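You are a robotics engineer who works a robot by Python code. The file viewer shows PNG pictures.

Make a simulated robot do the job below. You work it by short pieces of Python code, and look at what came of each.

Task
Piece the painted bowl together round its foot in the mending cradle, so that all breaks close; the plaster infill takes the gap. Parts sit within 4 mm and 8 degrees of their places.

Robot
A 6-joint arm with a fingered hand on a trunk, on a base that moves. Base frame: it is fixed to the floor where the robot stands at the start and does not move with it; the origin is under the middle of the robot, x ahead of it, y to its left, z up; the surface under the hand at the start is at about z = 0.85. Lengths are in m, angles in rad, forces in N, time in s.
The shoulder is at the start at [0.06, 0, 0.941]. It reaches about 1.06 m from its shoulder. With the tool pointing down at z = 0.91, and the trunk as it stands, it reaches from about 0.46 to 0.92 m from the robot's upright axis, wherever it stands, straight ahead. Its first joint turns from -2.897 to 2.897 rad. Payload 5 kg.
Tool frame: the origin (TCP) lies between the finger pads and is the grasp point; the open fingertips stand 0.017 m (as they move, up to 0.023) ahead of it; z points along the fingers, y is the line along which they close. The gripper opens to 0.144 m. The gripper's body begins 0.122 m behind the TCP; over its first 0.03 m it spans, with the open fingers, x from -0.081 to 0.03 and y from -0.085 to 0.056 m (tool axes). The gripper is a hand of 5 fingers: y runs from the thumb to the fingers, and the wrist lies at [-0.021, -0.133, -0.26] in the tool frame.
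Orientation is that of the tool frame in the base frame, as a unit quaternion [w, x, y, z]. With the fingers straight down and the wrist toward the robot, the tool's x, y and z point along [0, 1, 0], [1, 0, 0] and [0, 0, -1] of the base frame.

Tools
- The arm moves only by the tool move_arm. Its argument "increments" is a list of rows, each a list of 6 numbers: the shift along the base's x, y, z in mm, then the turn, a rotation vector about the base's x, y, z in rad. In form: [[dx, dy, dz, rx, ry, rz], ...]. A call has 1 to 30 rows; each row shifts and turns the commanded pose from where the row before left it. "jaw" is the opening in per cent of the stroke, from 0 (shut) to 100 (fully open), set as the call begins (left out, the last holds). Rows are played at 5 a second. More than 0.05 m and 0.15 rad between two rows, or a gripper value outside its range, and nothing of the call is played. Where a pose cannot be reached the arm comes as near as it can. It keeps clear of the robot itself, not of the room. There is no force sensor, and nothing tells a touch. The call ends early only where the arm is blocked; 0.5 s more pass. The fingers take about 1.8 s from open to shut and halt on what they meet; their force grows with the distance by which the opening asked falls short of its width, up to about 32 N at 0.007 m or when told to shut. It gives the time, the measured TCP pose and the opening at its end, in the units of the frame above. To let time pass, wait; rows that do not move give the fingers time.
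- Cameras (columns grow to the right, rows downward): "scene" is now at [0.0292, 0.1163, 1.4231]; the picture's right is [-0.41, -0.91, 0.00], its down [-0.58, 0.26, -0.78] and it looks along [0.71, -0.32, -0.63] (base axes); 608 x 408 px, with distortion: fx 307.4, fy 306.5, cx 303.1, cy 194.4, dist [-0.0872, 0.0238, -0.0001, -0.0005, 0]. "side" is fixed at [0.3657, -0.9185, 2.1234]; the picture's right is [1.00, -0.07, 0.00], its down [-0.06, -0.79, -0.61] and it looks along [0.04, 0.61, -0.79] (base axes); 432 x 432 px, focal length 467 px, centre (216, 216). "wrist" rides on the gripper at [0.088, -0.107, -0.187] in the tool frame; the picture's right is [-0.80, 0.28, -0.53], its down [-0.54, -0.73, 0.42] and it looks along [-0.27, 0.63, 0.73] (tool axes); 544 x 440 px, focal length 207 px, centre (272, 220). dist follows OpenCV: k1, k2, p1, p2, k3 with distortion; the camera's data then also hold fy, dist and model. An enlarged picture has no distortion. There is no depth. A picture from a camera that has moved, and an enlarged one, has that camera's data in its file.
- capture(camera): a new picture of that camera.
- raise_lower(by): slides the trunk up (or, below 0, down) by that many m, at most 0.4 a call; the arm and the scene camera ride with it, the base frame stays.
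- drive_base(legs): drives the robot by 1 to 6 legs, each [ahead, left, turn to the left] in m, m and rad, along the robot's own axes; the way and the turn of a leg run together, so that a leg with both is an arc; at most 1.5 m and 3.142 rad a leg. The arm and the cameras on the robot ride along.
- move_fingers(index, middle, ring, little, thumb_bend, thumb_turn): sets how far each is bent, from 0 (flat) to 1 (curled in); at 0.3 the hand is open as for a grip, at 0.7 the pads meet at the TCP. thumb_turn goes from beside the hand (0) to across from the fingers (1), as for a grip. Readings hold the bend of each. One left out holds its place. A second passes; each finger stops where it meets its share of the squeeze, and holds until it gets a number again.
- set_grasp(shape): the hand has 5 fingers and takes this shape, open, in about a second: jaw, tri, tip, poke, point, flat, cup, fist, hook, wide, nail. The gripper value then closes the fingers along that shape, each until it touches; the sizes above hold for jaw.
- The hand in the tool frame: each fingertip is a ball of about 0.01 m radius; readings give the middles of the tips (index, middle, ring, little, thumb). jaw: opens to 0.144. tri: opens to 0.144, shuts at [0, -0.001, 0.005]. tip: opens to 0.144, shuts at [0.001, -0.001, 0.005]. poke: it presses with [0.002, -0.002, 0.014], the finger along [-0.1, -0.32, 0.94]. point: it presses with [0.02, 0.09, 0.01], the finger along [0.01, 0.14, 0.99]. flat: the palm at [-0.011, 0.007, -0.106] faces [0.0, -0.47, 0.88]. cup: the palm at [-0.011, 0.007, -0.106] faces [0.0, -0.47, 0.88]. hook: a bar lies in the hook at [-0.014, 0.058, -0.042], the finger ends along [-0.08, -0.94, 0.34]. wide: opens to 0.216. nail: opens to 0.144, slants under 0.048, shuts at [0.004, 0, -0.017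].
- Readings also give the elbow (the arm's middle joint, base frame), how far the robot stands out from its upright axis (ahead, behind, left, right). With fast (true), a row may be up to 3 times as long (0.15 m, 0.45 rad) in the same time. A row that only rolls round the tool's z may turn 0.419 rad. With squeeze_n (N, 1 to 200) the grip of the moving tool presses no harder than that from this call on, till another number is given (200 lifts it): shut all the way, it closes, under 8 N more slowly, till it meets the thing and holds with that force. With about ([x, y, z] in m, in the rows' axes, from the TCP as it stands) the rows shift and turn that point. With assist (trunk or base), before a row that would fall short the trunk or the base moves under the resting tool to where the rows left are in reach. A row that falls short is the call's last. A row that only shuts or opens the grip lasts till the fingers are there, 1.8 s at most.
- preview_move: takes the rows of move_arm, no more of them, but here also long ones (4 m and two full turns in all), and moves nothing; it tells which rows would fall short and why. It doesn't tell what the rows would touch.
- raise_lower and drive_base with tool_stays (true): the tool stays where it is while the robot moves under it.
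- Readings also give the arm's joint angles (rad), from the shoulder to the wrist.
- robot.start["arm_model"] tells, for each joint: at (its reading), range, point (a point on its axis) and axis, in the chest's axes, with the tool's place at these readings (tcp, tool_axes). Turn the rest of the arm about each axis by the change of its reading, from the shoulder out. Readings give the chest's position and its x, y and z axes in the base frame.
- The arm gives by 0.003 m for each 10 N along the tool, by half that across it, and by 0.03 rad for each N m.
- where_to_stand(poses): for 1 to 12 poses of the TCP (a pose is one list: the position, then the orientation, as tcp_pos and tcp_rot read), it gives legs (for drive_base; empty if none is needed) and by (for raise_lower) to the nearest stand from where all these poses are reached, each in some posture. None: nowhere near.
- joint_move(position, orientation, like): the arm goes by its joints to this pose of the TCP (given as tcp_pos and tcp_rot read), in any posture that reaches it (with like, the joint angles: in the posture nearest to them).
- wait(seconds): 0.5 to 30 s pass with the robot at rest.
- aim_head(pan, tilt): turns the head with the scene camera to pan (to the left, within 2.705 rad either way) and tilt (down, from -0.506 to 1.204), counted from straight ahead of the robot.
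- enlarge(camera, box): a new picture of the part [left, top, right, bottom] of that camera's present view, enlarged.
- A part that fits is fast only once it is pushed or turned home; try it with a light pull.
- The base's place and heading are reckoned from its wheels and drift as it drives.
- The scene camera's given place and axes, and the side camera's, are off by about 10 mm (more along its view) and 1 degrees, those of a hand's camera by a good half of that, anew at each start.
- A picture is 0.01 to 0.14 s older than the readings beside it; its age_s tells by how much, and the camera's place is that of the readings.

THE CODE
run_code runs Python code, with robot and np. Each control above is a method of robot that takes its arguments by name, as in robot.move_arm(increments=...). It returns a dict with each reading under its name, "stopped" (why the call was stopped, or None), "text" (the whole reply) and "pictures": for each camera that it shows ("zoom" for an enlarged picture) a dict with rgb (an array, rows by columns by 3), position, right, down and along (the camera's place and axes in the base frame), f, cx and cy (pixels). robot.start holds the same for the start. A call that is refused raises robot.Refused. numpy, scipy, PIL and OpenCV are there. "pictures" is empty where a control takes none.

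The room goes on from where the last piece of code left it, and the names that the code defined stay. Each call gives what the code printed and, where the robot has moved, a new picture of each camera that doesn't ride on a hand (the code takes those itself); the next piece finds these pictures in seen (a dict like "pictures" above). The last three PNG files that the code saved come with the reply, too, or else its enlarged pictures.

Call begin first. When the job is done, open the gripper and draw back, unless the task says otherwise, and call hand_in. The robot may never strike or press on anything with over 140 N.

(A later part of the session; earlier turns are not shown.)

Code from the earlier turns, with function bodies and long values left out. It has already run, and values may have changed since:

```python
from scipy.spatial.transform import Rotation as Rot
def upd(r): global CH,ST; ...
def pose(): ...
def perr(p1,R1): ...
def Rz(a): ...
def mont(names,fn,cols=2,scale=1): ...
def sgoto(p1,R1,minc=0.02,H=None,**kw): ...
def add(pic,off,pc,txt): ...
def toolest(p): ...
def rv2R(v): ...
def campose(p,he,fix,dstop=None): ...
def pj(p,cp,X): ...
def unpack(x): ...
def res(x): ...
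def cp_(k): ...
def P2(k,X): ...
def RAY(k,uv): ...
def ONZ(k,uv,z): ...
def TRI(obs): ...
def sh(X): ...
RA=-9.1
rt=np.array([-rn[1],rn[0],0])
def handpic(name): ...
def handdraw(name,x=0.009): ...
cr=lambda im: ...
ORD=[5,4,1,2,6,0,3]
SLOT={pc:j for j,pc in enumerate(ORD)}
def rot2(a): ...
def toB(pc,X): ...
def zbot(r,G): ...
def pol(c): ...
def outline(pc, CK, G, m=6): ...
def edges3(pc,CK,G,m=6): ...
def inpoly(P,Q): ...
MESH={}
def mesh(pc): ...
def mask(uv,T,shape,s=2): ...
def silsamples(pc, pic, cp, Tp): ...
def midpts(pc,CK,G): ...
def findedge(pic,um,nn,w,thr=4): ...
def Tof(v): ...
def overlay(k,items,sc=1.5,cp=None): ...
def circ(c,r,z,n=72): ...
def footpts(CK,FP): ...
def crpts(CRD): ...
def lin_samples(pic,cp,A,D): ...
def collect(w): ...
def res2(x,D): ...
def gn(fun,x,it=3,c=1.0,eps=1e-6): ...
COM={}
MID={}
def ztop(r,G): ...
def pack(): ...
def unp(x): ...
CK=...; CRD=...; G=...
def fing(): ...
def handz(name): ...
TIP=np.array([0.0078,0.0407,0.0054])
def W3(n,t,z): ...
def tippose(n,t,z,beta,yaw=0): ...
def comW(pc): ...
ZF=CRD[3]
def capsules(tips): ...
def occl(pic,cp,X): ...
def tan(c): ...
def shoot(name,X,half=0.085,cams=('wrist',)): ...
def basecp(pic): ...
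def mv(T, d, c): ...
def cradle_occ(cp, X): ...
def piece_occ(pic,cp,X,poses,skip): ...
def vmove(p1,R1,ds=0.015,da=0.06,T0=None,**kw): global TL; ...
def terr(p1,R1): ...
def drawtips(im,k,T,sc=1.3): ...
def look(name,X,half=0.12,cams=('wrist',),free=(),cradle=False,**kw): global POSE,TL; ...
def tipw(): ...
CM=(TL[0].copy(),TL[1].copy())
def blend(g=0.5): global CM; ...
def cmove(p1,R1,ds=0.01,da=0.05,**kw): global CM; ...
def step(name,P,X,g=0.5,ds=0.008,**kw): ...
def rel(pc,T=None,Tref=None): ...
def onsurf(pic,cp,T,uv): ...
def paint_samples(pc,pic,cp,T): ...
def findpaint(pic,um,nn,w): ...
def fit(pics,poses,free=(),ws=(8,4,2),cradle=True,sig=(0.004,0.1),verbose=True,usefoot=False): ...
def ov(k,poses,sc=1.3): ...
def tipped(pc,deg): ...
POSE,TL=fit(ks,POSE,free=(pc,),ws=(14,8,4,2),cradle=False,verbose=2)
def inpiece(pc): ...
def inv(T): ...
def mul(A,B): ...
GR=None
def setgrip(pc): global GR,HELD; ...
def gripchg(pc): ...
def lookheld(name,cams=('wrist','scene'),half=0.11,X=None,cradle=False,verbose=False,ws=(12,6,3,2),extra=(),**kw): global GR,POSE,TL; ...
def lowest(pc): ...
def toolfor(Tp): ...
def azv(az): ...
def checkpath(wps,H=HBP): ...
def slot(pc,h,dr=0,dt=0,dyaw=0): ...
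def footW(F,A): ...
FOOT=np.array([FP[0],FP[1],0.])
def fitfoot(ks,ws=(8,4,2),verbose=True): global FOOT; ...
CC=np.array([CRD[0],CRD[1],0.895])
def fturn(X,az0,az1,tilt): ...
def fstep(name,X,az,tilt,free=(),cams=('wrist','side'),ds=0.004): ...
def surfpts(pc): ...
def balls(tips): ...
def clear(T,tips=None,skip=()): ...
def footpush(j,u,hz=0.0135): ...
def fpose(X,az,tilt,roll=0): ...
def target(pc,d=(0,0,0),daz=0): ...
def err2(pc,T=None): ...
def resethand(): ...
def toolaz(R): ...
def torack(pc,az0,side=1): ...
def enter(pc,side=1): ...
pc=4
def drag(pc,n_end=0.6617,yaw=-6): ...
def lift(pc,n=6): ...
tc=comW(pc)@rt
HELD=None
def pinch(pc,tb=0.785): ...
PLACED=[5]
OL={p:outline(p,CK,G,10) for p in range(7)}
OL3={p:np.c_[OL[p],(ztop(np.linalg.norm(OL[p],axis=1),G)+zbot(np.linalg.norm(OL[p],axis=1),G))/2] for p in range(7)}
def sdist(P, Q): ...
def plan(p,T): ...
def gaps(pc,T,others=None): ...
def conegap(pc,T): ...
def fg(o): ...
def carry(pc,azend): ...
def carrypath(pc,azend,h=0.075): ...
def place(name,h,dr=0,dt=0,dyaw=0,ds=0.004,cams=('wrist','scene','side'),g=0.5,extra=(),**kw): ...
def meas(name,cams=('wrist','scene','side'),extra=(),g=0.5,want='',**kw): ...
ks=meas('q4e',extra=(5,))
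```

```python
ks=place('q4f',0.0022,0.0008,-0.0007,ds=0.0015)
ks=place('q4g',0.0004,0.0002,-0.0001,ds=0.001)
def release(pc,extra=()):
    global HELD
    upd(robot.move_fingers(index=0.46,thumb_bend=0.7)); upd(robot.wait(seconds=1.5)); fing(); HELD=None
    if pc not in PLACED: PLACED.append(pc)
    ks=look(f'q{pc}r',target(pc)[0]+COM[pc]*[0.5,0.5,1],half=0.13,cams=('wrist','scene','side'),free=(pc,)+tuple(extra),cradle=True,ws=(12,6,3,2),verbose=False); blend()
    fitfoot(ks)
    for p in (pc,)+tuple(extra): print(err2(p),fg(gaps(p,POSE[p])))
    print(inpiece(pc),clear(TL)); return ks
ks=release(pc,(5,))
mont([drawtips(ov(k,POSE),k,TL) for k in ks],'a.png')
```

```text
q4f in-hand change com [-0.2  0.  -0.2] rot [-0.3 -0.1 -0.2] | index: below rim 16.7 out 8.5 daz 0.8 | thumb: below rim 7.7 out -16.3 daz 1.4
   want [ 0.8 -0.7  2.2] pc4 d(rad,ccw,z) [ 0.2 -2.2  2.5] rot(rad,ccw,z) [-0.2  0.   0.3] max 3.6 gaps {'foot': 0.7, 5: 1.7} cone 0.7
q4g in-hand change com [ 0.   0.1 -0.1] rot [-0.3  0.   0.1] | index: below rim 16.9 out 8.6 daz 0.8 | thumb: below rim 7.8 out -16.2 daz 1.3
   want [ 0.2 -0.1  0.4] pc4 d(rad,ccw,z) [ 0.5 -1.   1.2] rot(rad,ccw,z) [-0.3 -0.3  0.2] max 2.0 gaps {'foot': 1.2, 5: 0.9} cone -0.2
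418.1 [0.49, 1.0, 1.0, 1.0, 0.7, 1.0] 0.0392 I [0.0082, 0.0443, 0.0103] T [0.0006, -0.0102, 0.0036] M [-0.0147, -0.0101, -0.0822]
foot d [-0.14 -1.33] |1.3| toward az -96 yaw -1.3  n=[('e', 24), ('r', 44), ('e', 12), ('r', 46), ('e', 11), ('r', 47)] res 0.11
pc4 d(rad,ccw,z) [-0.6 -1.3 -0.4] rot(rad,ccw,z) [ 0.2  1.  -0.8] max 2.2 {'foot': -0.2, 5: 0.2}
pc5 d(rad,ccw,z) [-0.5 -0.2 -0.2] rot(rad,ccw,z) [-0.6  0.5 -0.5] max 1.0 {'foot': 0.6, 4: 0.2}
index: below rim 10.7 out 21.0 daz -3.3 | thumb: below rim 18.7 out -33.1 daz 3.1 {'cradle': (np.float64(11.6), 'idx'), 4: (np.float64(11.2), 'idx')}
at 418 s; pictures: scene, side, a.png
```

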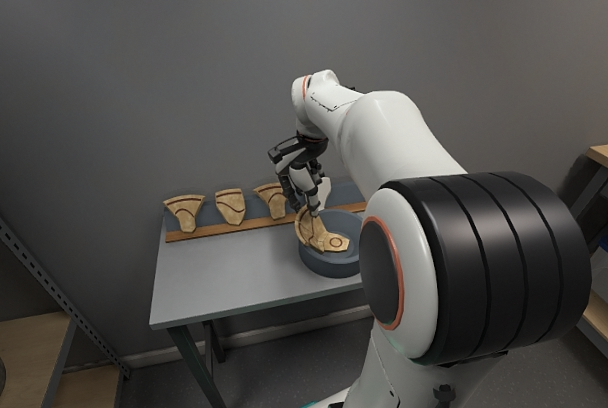

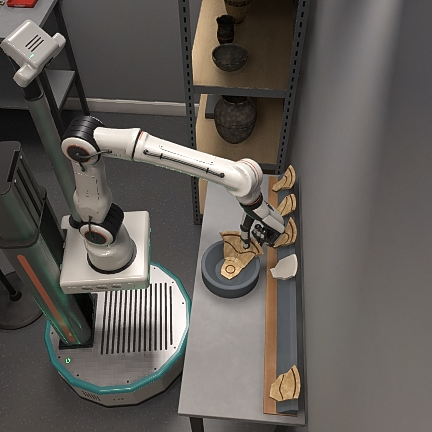

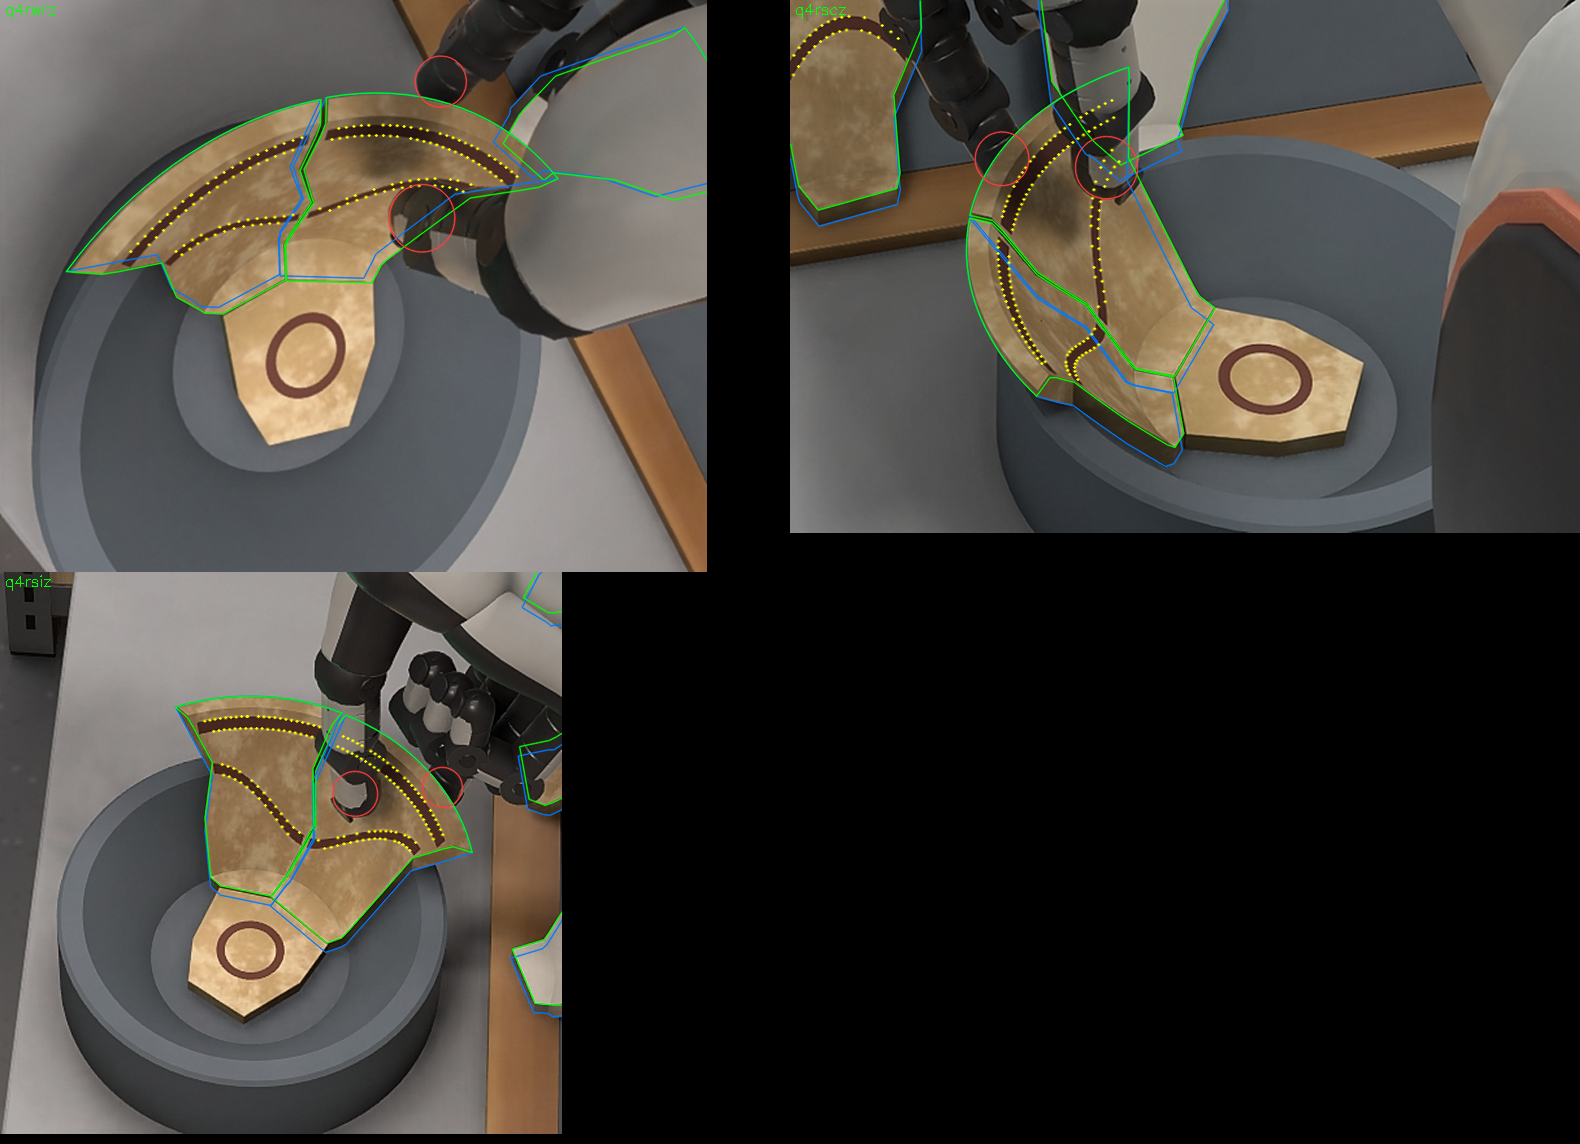

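```python
def withdraw(pc):
    cmove(CM[0]+azv(MID[pc])*0.004+[0,0,0.008],CM[1],ds=0.004); cmove(CM[0]+azv(MID[pc])*0.002+[0,0,0.025],CM[1],ds=0.008)
    cmove(CM[0]-azv(MID[pc])*0.03+[0,0,0.05],CM[1],ds=0.015)
def survey(name,free=None,show=True,cams=('wrist','scene','side')):
    upd(robot.wait(seconds=0.5))
    ks=look(name,CC+[0,0,0.01],half=0.155,cams=cams,cradle=True,free=tuple(PLACED) if free is None else free,verbose=False,ws=(6,3,2),sig=(0.002,0.03)); blend(); fitfoot(ks)
    for p in PLACED: print(err2(p),fg(gaps(p,POSE[p])))
    return ks
withdraw(pc); ks=survey('s4'); resethand()
az_now=toolaz(CM[1]); print(az_now)
pc=1
torack(pc,az_now); ks=enter(pc); ks=drag(pc,0.6635,-8)
mont([drawtips(ov(k,POSE),k,TL) for k in ks],'a.png')
```

```text
foot d [-0.14 -1.31] |1.3| toward az -96 yaw -1.2  n=[('e', 17), ('r', 44), ('e', 12), ('r', 47), ('e', 11), ('r', 44)] res 0.12
pc5 d(rad,ccw,z) [-0.4 -0.2 -0.3] rot(rad,ccw,z) [-0.5  0.3 -0.6] max 0.8 {'foot': 0.7, 4: 0.5}
pc4 d(rad,ccw,z) [-0.6 -1.3 -0.4] rot(rad,ccw,z) [ 0.2  0.9 -0.7] max 2.1 {'foot': -0.2, 5: 0.5}
433.6 [0.53, 1.0, 1.0, 1.0, 0.6, 1.0] 0.0556 I [0.0079, 0.0408, 0.0048] T [0.0, -0.0282, 0.0035] M [-0.0141, -0.0104, -0.0823]
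18.20785478389844
path: ik err 0.0 max joint step 0.24 wall 0.015 min q2 -0.18 end q [-0.1993 -0.1192  0.      2.0676 -0.8992  0.4749  0.8367]
hover [0.6684 0.1798 0.9777]
p1b tip [0.6795 0.1787 0.9547] err mm [ 0.5  0.8 -0.3] deg [ 0.03 -0.17  0.44]
p1d tip [0.6806 0.1789 0.9406] err mm [-0.6  1.  -1.4] deg [-0.   -0.16 -0.01]
p1e tip [0.6811 0.1768 0.9268] err mm [-0.1 -1.1 -1.2] deg [-0.3   0.11 -0.05]
p1f tip [0.6786 0.1759 0.9121] err mm [ 0.1  0.1 -1.7] deg [-0.07  0.12 -0.04]
p1h tip [0.6803 0.149  0.9132] err mm [ 0.8  1.1 -0. ] deg [ 0.04 -0.01  0.02]
com shift(n,t,z) [-0.4  0.   0.4] rot(n,t,z) [-0.1 -0.9 -0.1] index: below rim 8.9 out 15.5 daz 0.9 | thumb: below rim 58.3 out -34.4 daz -10.5
442.3 [0.53, 1.0, 1.0, 1.0, 0.6, 1.0] 0.0557 I [0.0079, 0.0408, 0.0048] T [0.0001, -0.0301, 0.0042] M [-0.0141, -0.0104, -0.0823]
[0.6749 0.148  0.9129] com shift(n,t,z) [-2.9 -0.  -0.1] rot(n,t,z) [0.1 0.2 0.1] index: below rim 9.5 out 12.5 daz 1.0 | thumb: below rim 58.4 out -38.4 daz -12.8
[0.6681 0.1472 0.9148] com shift(n,t,z) [-9.  -0.5  0.7] rot(n,t,z) [-0.3 -1.3 -0.5] index: below rim 10.5 out 12.5 daz 0.7 | thumb: below rim 54.1 out -43.2 daz -8.8
[0.6647 0.1477 0.9136] com shift(n,t,z) [-12.3  -0.2  -0.1] rot(n,t,z) [-0.1  0.3  0.4] index: below rim 10.4 out 12.9 daz 1.0 | thumb: below rim 52.8 out -45.9 daz -2.3
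p1i3wrz/1:36:0.20 p1i3wrzP/1:52:0.07 p1i3scz/1:57:0.13 p1i3sczP/1:33:0.40 p1i3siz/1:28:0.12 p1i3sizP/1:13:0.27
 cam corr wrist [-0.  -0.2 -0.7] [-0.01 -0.    0.01] sd [0.23 0.1  0.34]
 piece 1 sd [0.12 0.08 0.16] [0.22 0.28 0.24]
[0.664  0.1486 0.9138] com shift(n,t,z) [-12.5  -0.1   0.1] rot(n,t,z) [-0.2  0.   0.7] index: below rim 11.3 out 11.4 daz 1.0 | thumb: below rim 48.9 out -48.8 daz 5.4
448.7 [0.53, 1.0, 1.0, 1.0, 0.6, 1.0] 0.0559 I [0.009, 0.0404, 0.0058] T [0.0001, -0.0301, 0.0042] M [-0.0141, -0.0104, -0.0823]
at 449 s; pictures: scene, side, a.png
```

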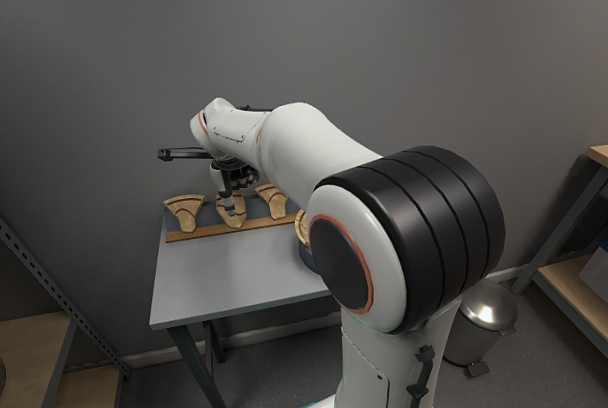

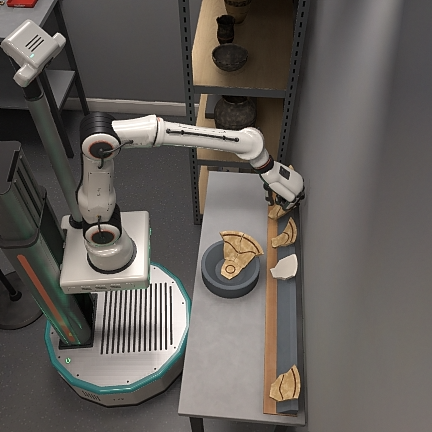

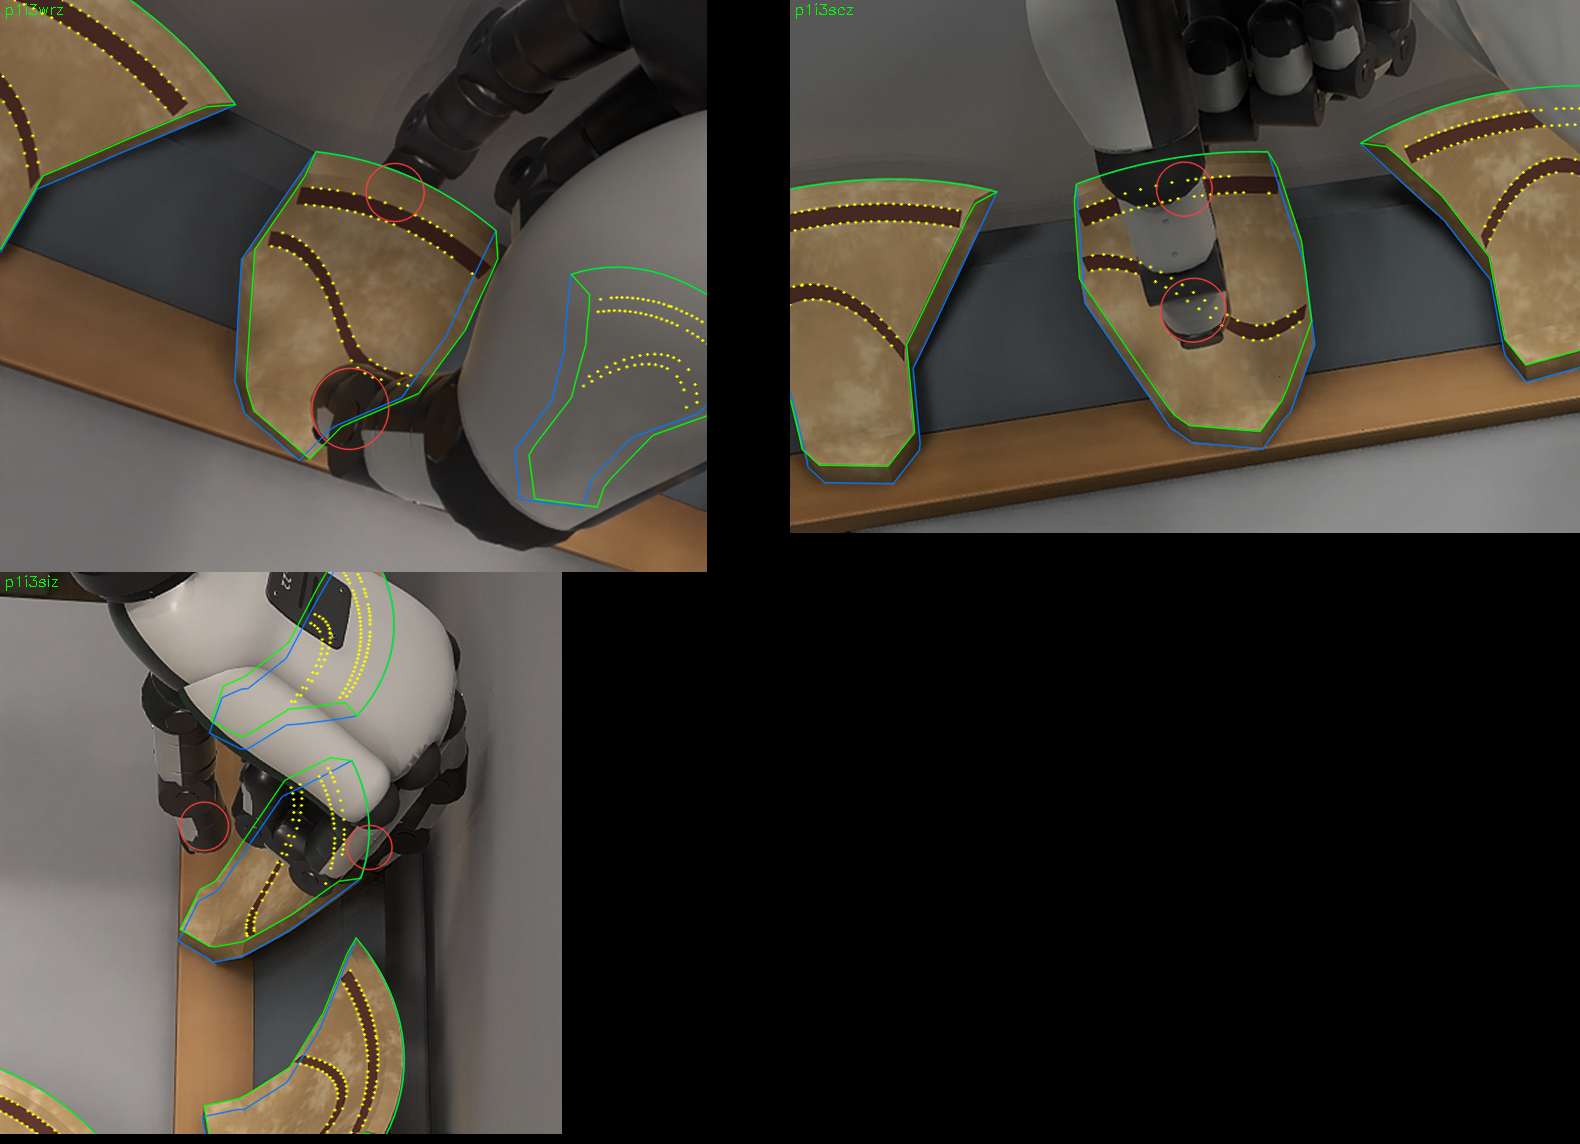

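```python
cmove(*tippose(0.6642,comW(pc)@rt,0.9122,-4,-8),ds=0.002)
ks=pinch(pc,0.79); ks=lift(pc,8)
mont([drawtips(ov(k,POSE),k,TL) for k in ks],'a.png')
```

```text
454.7 [0.53, 1.0, 1.0, 1.0, 0.78, 1.0] 0.0155 I [0.0096, 0.0403, 0.0057] T [0.005, 0.0121, -0.0064] M [-0.0141, -0.0104, -0.0823]
457.5 [0.54, 1.0, 1.0, 1.0, 0.78, 1.0] 0.0135 I [0.0121, 0.0377, 0.0066] T [0.0039, 0.012, -0.0057] M [-0.0141, -0.0104, -0.0823]
com shift(n,t,z) [-13.8   0.3   0.1] rot(n,t,z) [-0.1 -0.1  2. ] index: below rim 12.1 out 11.5 daz 1.1 | thumb: below rim 16.4 out -17.5 daz -1.6
462.1 [0.54, 1.0, 1.0, 1.0, 0.76, 1.0] 0.0109 I [0.0114, 0.0346, 0.0091] T [0.0049, 0.013, -0.0039] M [-0.0141, -0.0104, -0.0823]
com shift(n,t,z) [-16.3   0.4  -0. ] rot(n,t,z) [-0.   0.3  2.8] index: below rim 13.7 out 10.5 daz 1.1 | thumb: below rim 15.3 out -15.3 daz -0.7
p1v0 in-hand change com [ 0.1 -0.7  0.6] rot [-0.5  0.4  0.4] | index: below rim 13.0 out 11.2 daz 0.3 | thumb: below rim 15.4 out -15.7 daz -0.6
    com shift(n,t,z) [-17.6   0.3   0.3] rot(n,t,z) [-0.3 -0.1  2.3] 0.8581
p1v1 in-hand change com [0.9 1.2 1.4] rot [-3.2  0.2  1.6] | index: below rim 13.5 out 10.4 daz 0.9 | thumb: below rim 14.7 out -15.5 daz -0.6
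    com shift(n,t,z) [-16.6   0.3   2. ] rot(n,t,z) [-0.6 -3.1  0.6] 0.8578
p1v2 in-hand change com [-0.6  1.2  1. ] rot [-5.3  1.  -1.3] | index: below rim 16.1 out 10.2 daz 0.1 | thumb: below rim 12.9 out -14.8 daz -0.5
    com shift(n,t,z) [-14.2   0.4   5.4] rot(n,t,z) [-0.3 -8.6  1.9] 0.8576
p1v3 in-hand change com [-0.4  2.5  1.7] rot [-3.9  0.5 -1.9] | index: below rim 16.8 out 8.4 daz 0.1 | thumb: below rim 10.6 out -16.9 daz -0.3
    com shift(n,t,z) [-11.3  -0.2   7.8] rot(n,t,z) [ -0.2 -12.6   3.7] 0.8578
p1v4 in-hand change com [0.1 1.7 0.7] rot [-2.6  0.8 -1.6] | index: below rim 17.3 out 8.1 daz -0.0 | thumb: below rim 10.0 out -16.9 daz -0.1
    com shift(n,t,z) [-10.2  -0.8  11.3] rot(n,t,z) [  0.5 -15.3   5.1] 0.8598
p1v5 in-hand change com [-0.1  0.2  0.2] rot [ 0.  -0.  -0.1] | index: below rim 17.2 out 7.9 daz -0.0 | thumb: below rim 9.8 out -17.2 daz -0.1
    com shift(n,t,z) [-11.2  -1.1  14.6] rot(n,t,z) [  0.5 -15.3   5.2] 0.8631
474.6 [0.56, 1.0, 1.0, 1.0, 0.78, 1.0] 0.0101 I [0.0087, 0.0307, 0.009] T [0.0041, 0.0096, -0.0056] M [-0.0141, -0.0104, -0.0823]
at 475 s; pictures: scene, side, a.png
```

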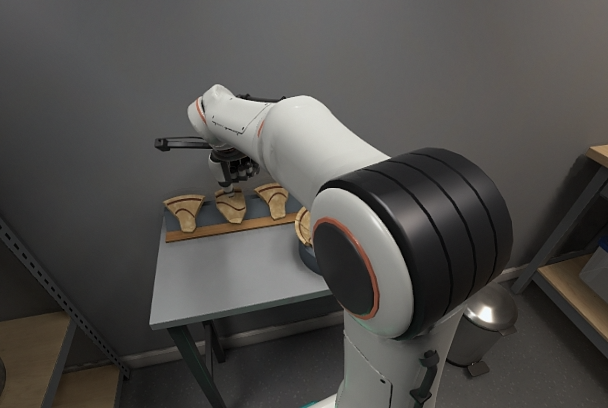

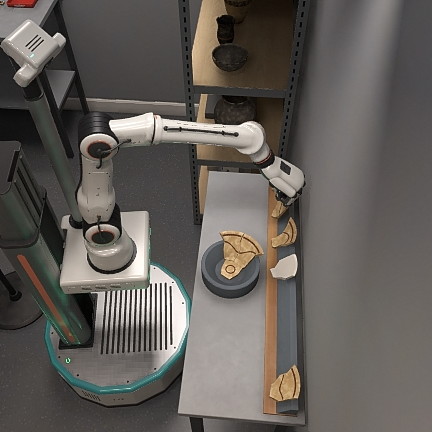

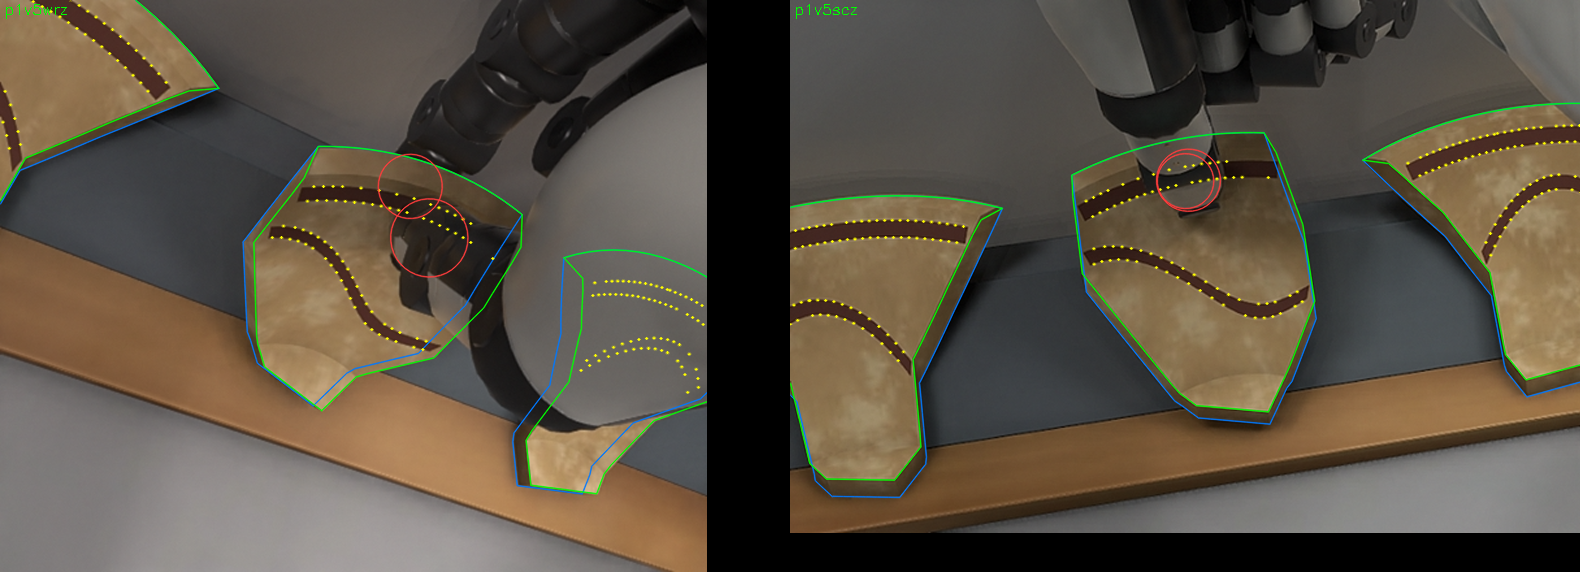

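```python
for dr,dt in ((0,0),(0.001,-0.001),(0.002,-0.002),(0.002,-0.003),(0.003,-0.003)): print(dr,dt,fg(gaps(pc,slot(pc,0.006,dr,dt))),round(conegap(pc,slot(pc,0.006,dr,dt)),1))
ks=carry(pc,MID[pc])
ks=place('q1b',0.03,0.0025,-0.003,ds=0.01)
ks=place('q1c',0.015,0.0025,-0.003)
mont([drawtips(ov(k,POSE),k,TL) for k in ks],'a.png')
```

```text
0 0 {'foot': -0.7, 4: -1.2} 6.0
0.001 -0.001 {'foot': 0.6, 4: -0.2} 4.4
0.002 -0.002 {'foot': 1.9, 4: 0.7} 2.6
0.002 -0.003 {'foot': 2.3, 4: 1.7} 2.0
0.003 -0.003 {'foot': 3.2, 4: 1.6} 0.9
path: ik err 0.0 max joint step 0.05 wall 0.008 min q2 -0.09 end q [ 0.3811  0.0113  0.      1.6089 -0.5212  1.4495 -0.2711]
{'cradle': (np.float64(3.4), 'idx'), 4: (np.float64(25.7), 'th')}
p1z in-hand change com [ 0.  -0.  -0.3] rot [-0.3  0.  -0.3] | index: below rim 17.5 out 8.1 daz -0.1 | thumb: below rim 10.0 out -16.9 daz -0.1
q1awrz/1:55:0.18 q1awrzP/1:49:0.11 q1awrz/cr:37:0.08 q1ascz/1:56:0.18 q1asczP/1:50:0.16 q1ascz/cr:10:0.10 q1asiz/1:28:0.43 q1asizP/1:10:0.22 q1asiz/cr:56:0.12
 cam corr wrist [ 0.4  0.5 -0.1] [-0.04  0.04 -0.01] sd [0.12 0.13 0.23]
 piece 1 sd [0.09 0.09 0.13] [0.18 0.16 0.18]
q1a in-hand change com [-0.3  0.  -0.2] rot [ 0.3 -0.4 -1.1] | index: below rim 17.6 out 8.0 daz -0.2 | thumb: below rim 10.6 out -14.9 daz -0.6
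pc1 d(rad,ccw,z) [ 0.8 -0.7 83.3] rot(rad,ccw,z) [-0.1  0.2  1.3] max 83.5
483.1 [0.56, 1.0, 1.0, 1.0, 0.78, 1.0] 0.01 I [0.0087, 0.0307, 0.009] T [0.0037, 0.0117, -0.0047] M [-0.0141, -0.0104, -0.0823]
q1b in-hand change com [-0.2  0.3  0.4] rot [-0.2 -0.1 -0.1] | index: below rim 17.3 out 7.8 daz -0.2 | thumb: below rim 10.2 out -15.1 daz -0.5
   want [ 2.5 -3.  30. ] pc1 d(rad,ccw,z) [ 1.6 -3.2 28.9] rot(rad,ccw,z) [ 0.2 -0.2  0.1] max 29.4 gaps {'foot': 2.1, 4: 2.0} cone 24.8
q1c in-hand change com [-0.   0.1 -0. ] rot [-0.1  0.1 -0.1] | index: below rim 17.4 out 7.8 daz -0.1 | thumb: below rim 10.3 out -15.1 daz -0.5
   want [ 2.5 -3.  15. ] pc1 d(rad,ccw,z) [ 2.4 -2.8 15.3] rot(rad,ccw,z) [ 0.3 -0.3  0.1] max 16.0 gaps {'foot': 2.6, 4: 1.5} cone 10.6
at 487 s; pictures: scene, side, a.png
```

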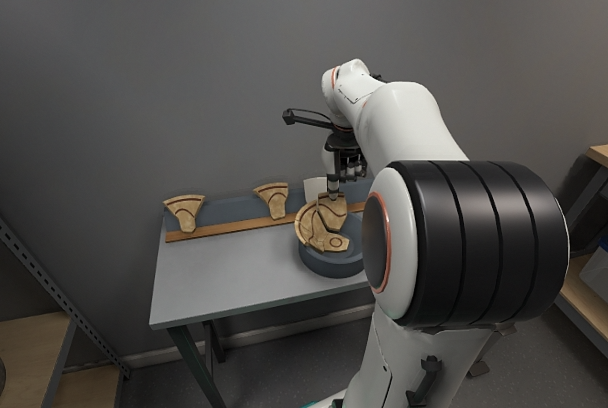

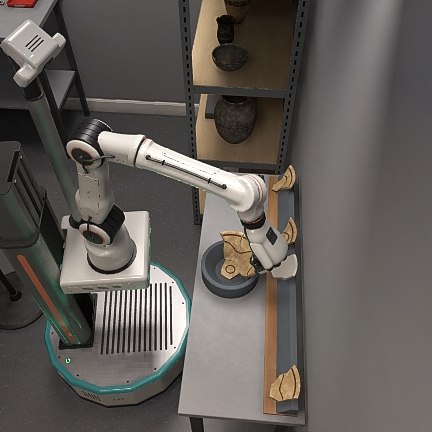

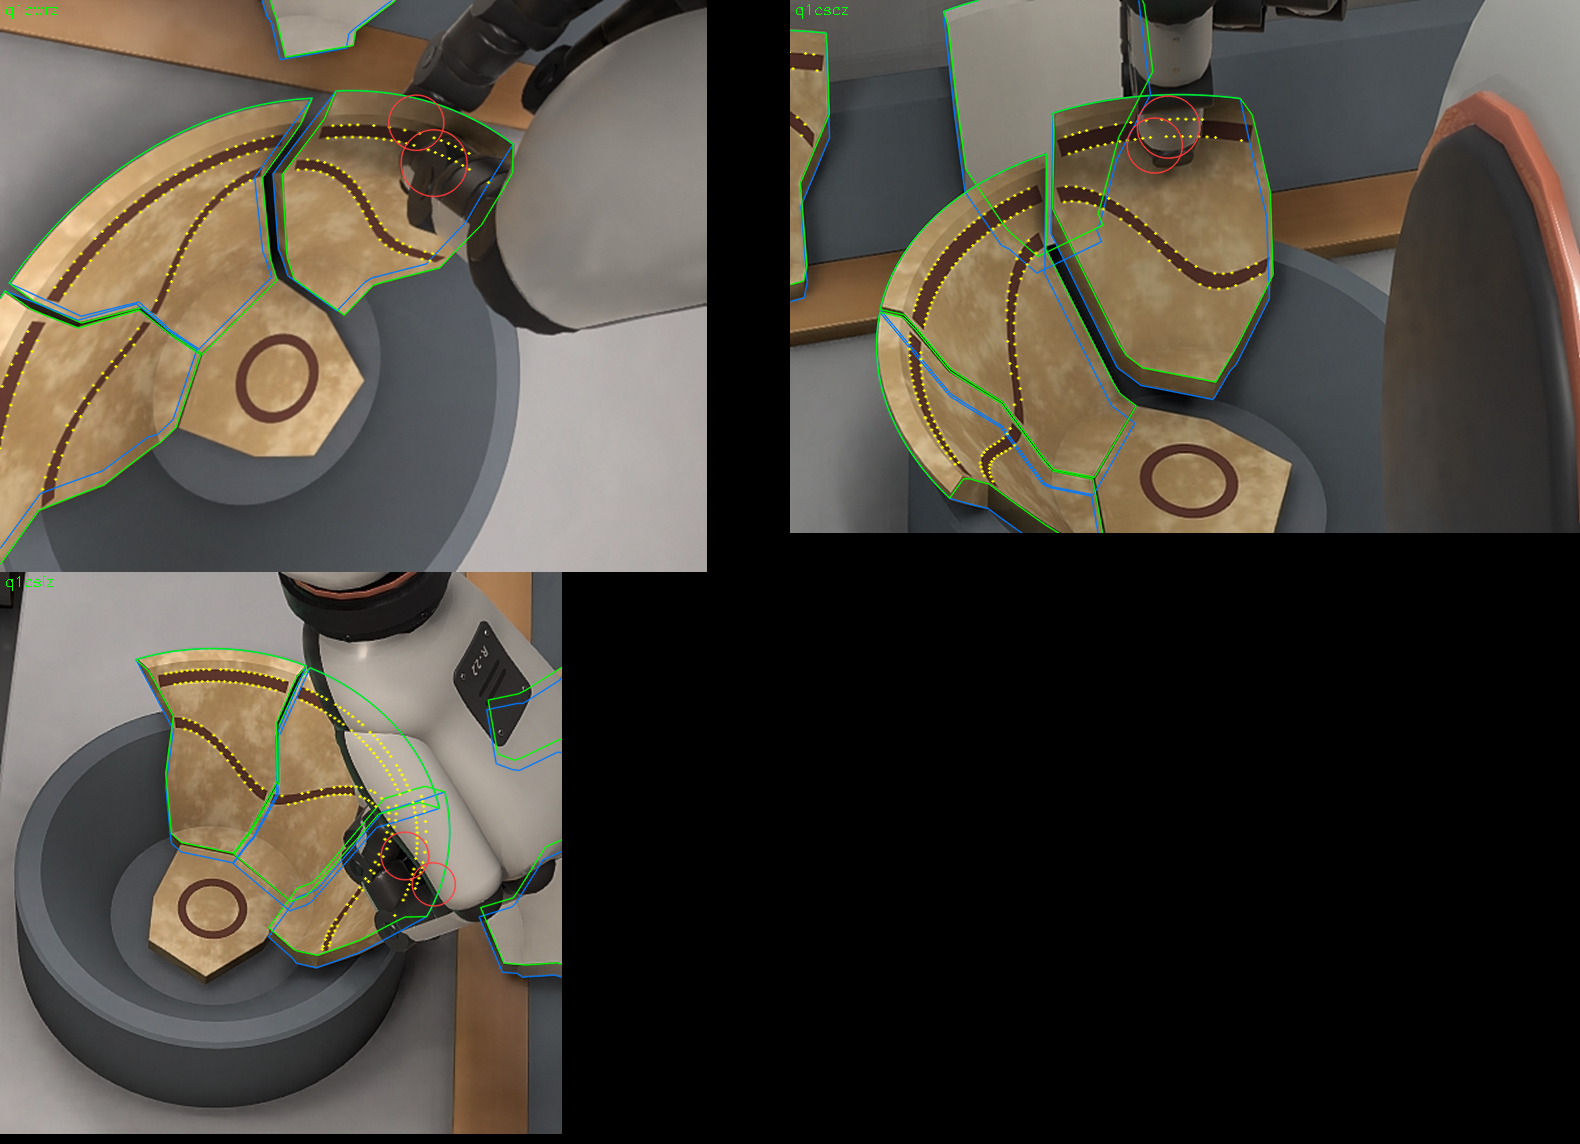

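```python
ks=place('q1d',0.006,0.002,-0.0028,ds=0.002)
ks=place('q1e',0.0035,0.0015,-0.001,ds=0.001,extra=(4,))
ks=place('q1f',0.003,0.0015,0.0005,ds=0.001,extra=(4,5)); fitfoot(ks)
mont([drawtips(ov(k,POSE),k,TL) for k in ks],'a.png')
```

```text
q1d in-hand change com [ 0.1 -0.   0. ] rot [-0.   0.1  0.1] | index: below rim 17.4 out 7.8 daz -0.2 | thumb: below rim 10.2 out -15.0 daz -0.5
   want [ 2.  -2.8  6. ] pc1 d(rad,ccw,z) [ 2.  -3.3  6.8] rot(rad,ccw,z) [-0.2 -0.2  0. ] max 7.9 gaps {'foot': 2.5, 4: 1.9} cone 2.4
q1e in-hand change com [-0.  -0.1 -0.1] rot [-0.   0.1 -0.1] | index: below rim 17.5 out 7.9 daz -0.2 | thumb: below rim 10.3 out -14.9 daz -0.5
   want [ 1.5 -1.   3.5] pc1 d(rad,ccw,z) [ 1.3 -1.5  4.2] rot(rad,ccw,z) [-0.1 -0.2  0.1] max 4.7 gaps {'foot': 1.2, 4: -0.1} cone 1.7
        pc4 d(rad,ccw,z) [-0.6 -1.5 -0.4] rot(rad,ccw,z) [ 0.1  0.7 -0.9] max 2.2
q1f in-hand change com [-0.4  0.1 -0.1] rot [-0.4 -0.5 -0.6] | index: below rim 17.7 out 8.1 daz -0.2 | thumb: below rim 10.4 out -14.7 daz -0.5
   want [1.5 0.5 3. ] pc1 d(rad,ccw,z) [ 0.9 -0.4  3.6] rot(rad,ccw,z) [-0.3  0.1  0.9] max 4.1 gaps {'foot': 0.3, 4: -0.7} cone 2.0
        pc4 d(rad,ccw,z) [-0.8 -1.1 -0.4] rot(rad,ccw,z) [-0.3  1.1 -0.3] max 2.0
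        pc5 d(rad,ccw,z) [-0.5 -0.1 -0.1] rot(rad,ccw,z) [-0.6  0.5 -0.4] max 1.0
foot d [-0.45 -1.58] |1.6| toward az -106 yaw -1.1  n=[('e', 23), ('r', 46), ('e', 6), ('r', 42), ('e', 12), ('r', 44)] res 0.09
at 492 s; pictures: scene, side, a.png
```

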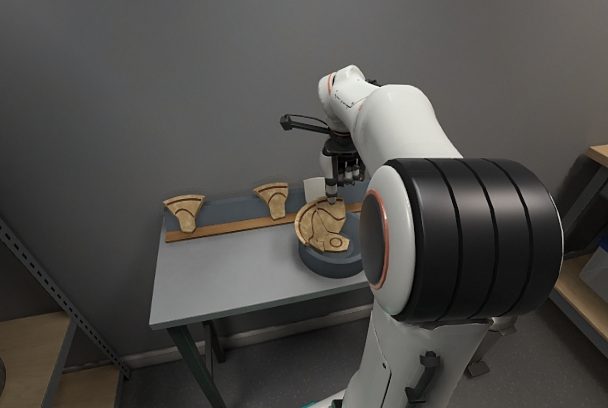

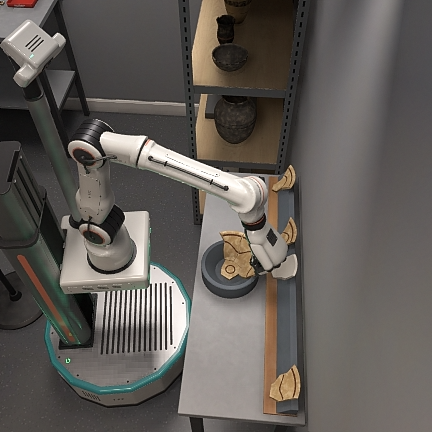

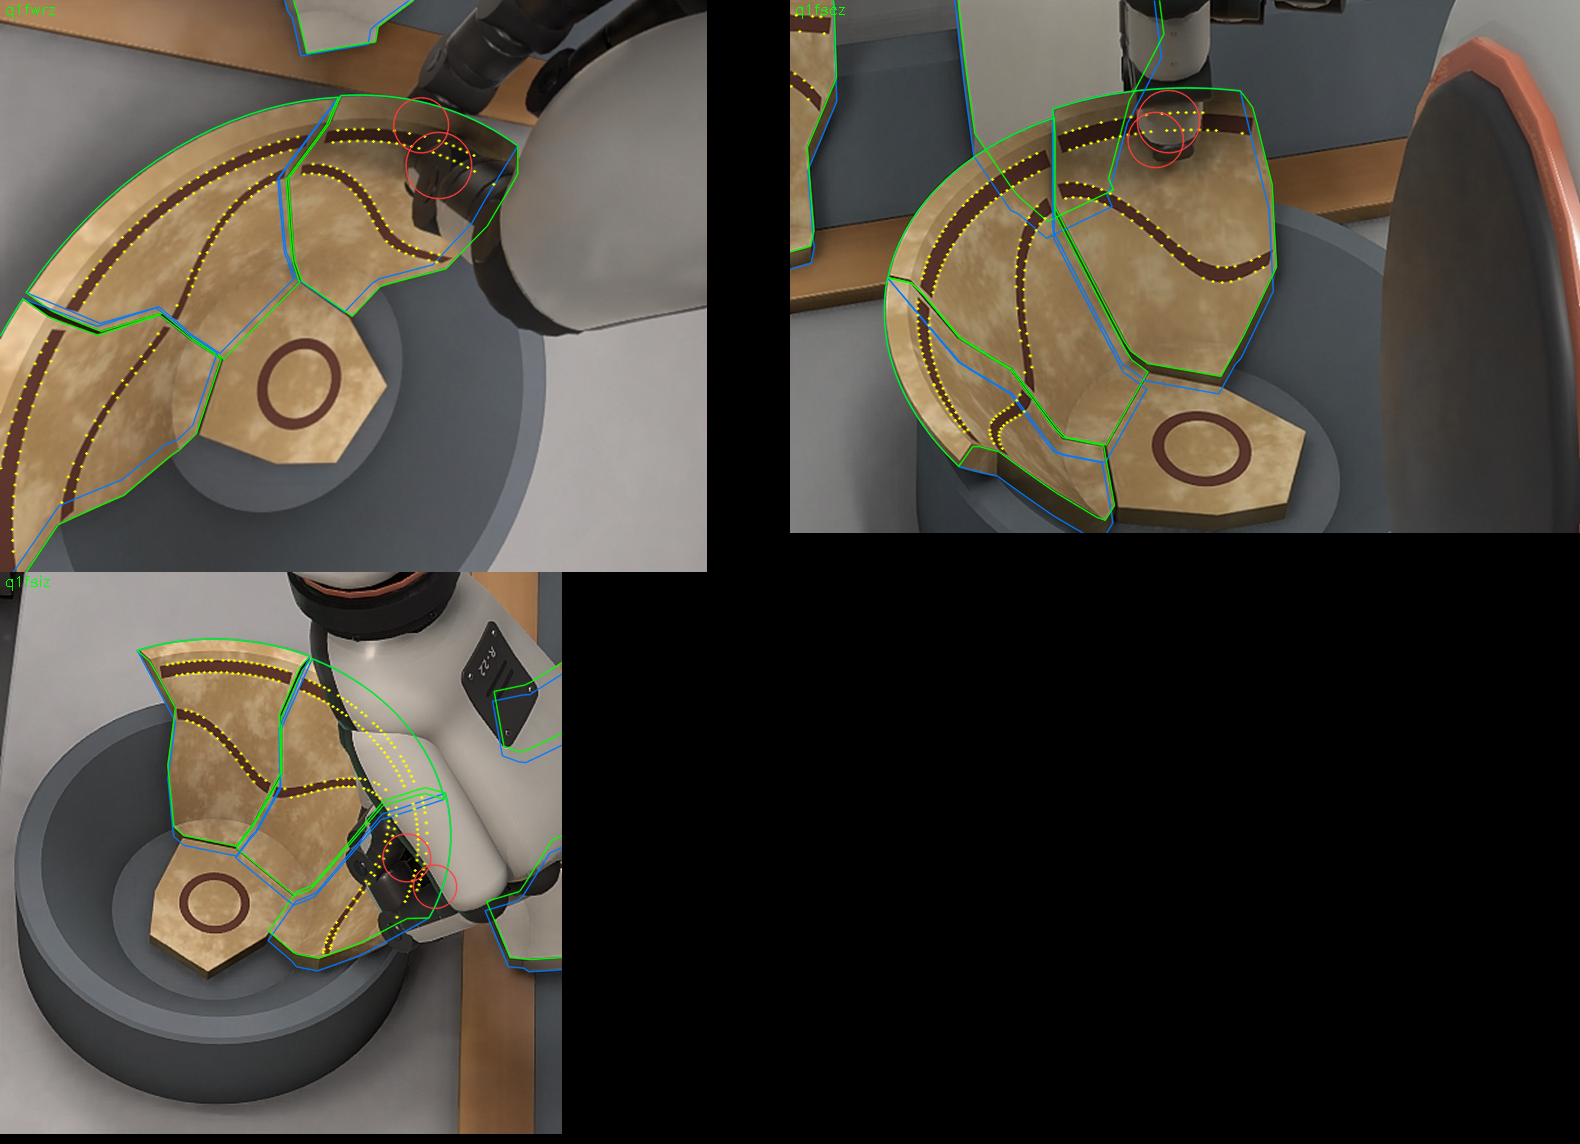

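```python
ks=place('q1g',0.004,0.002,-0.0014,ds=0.001)
upd(robot.move_arm(increments=[[0]*6],squeeze_n=6)); upd(robot.wait(seconds=2)); fing()
ks=meas('q1h',extra=(4,))
ks=place('q1i',0.0008,0.0005,-0.0006,ds=0.001)
ks=release(pc,(4,5))
mont([drawtips(ov(k,POSE),k,TL) for k in ks],'a.png')
```

```text
q1g in-hand change com [ 0.3 -0.1  0.1] rot [0.4 0.3 0.6] | index: below rim 17.5 out 7.9 daz -0.2 | thumb: below rim 10.3 out -14.9 daz -0.5
   want [ 2.  -1.4  4. ] pc1 d(rad,ccw,z) [ 2.6 -1.2  4.1] rot(rad,ccw,z) [ 0.3  0.3 -0.9] max 5.6 gaps {'foot': 1.6, 4: 0.1} cone 1.1
495.5 [0.57, 1.0, 1.0, 1.0, 0.74, 1.0] 0.0112 I [0.0091, 0.0296, 0.0089] T [0.005, 0.009, -0.0077] M [-0.0141, -0.0104, -0.0823]
q1h in-hand change com [-1.5 -2.   1. ] rot [-1.2 -2.6  2.1] | index: below rim 16.1 out 9.0 daz 0.5 | thumb: below rim 6.3 out -15.9 daz -0.0
   want  pc1 d(rad,ccw,z) [ 0.1 -2.1  3.9] rot(rad,ccw,z) [-3.1 -0.  -1.9] max 6.2 gaps {'foot': 0.0, 4: 0.5} cone 2.0
        pc4 d(rad,ccw,z) [-0.8 -1.1 -0.5] rot(rad,ccw,z) [-0.3  1.1 -0.3] max 2.0
q1i in-hand change com [-0.5 -0.6 -0.4] rot [ 0.7 -1.1  0.1] | index: below rim 16.0 out 9.3 daz 0.5 | thumb: below rim 6.7 out -15.8 daz -0.2
   want [ 0.5 -0.6  0.8] pc1 d(rad,ccw,z) [ 0.1 -1.1  1.2] rot(rad,ccw,z) [-0.8  0.6 -0. ] max 2.4 gaps {'foot': -0.3, 4: 0.0} cone 1.2
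499.9 [0.51, 1.0, 1.0, 1.0, 0.7, 1.0] 0.0394 I [0.0082, 0.0438, 0.0068] T [0.0004, -0.0102, 0.0037] M [-0.0141, -0.0104, -0.0823]
foot d [-1.23 -1.49] |1.9| toward az -130 yaw -1.1  n=[('e', 24), ('r', 45), ('e', 6), ('r', 42), ('e', 12), ('r', 46)] res 0.08
pc1 d(rad,ccw,z) [-0.2 -1.3  0. ] rot(rad,ccw,z) [-0.3 -0.2 -1. ] max 1.9 {'foot': 0.1, 4: 0.1}
pc4 d(rad,ccw,z) [-1.1 -0.9 -0.7] rot(rad,ccw,z) [ 0.1  1.7 -0.4] max 2.4 {'foot': -0.1, 5: -0.2, 1: 0.1}
pc5 d(rad,ccw,z) [-0.4 -0.1 -0.2] rot(rad,ccw,z) [-0.5  0.4 -0.4] max 0.9 {'foot': 1.1, 4: -0.2}
index: below rim 9.2 out 21.7 daz -1.0 | thumb: below rim 22.0 out -31.4 daz 0.7 {'cradle': (np.float64(13.9), 'idx'), 1: (np.float64(11.9), 'idx')}
at 500 s; pictures: scene, side, a.png
```

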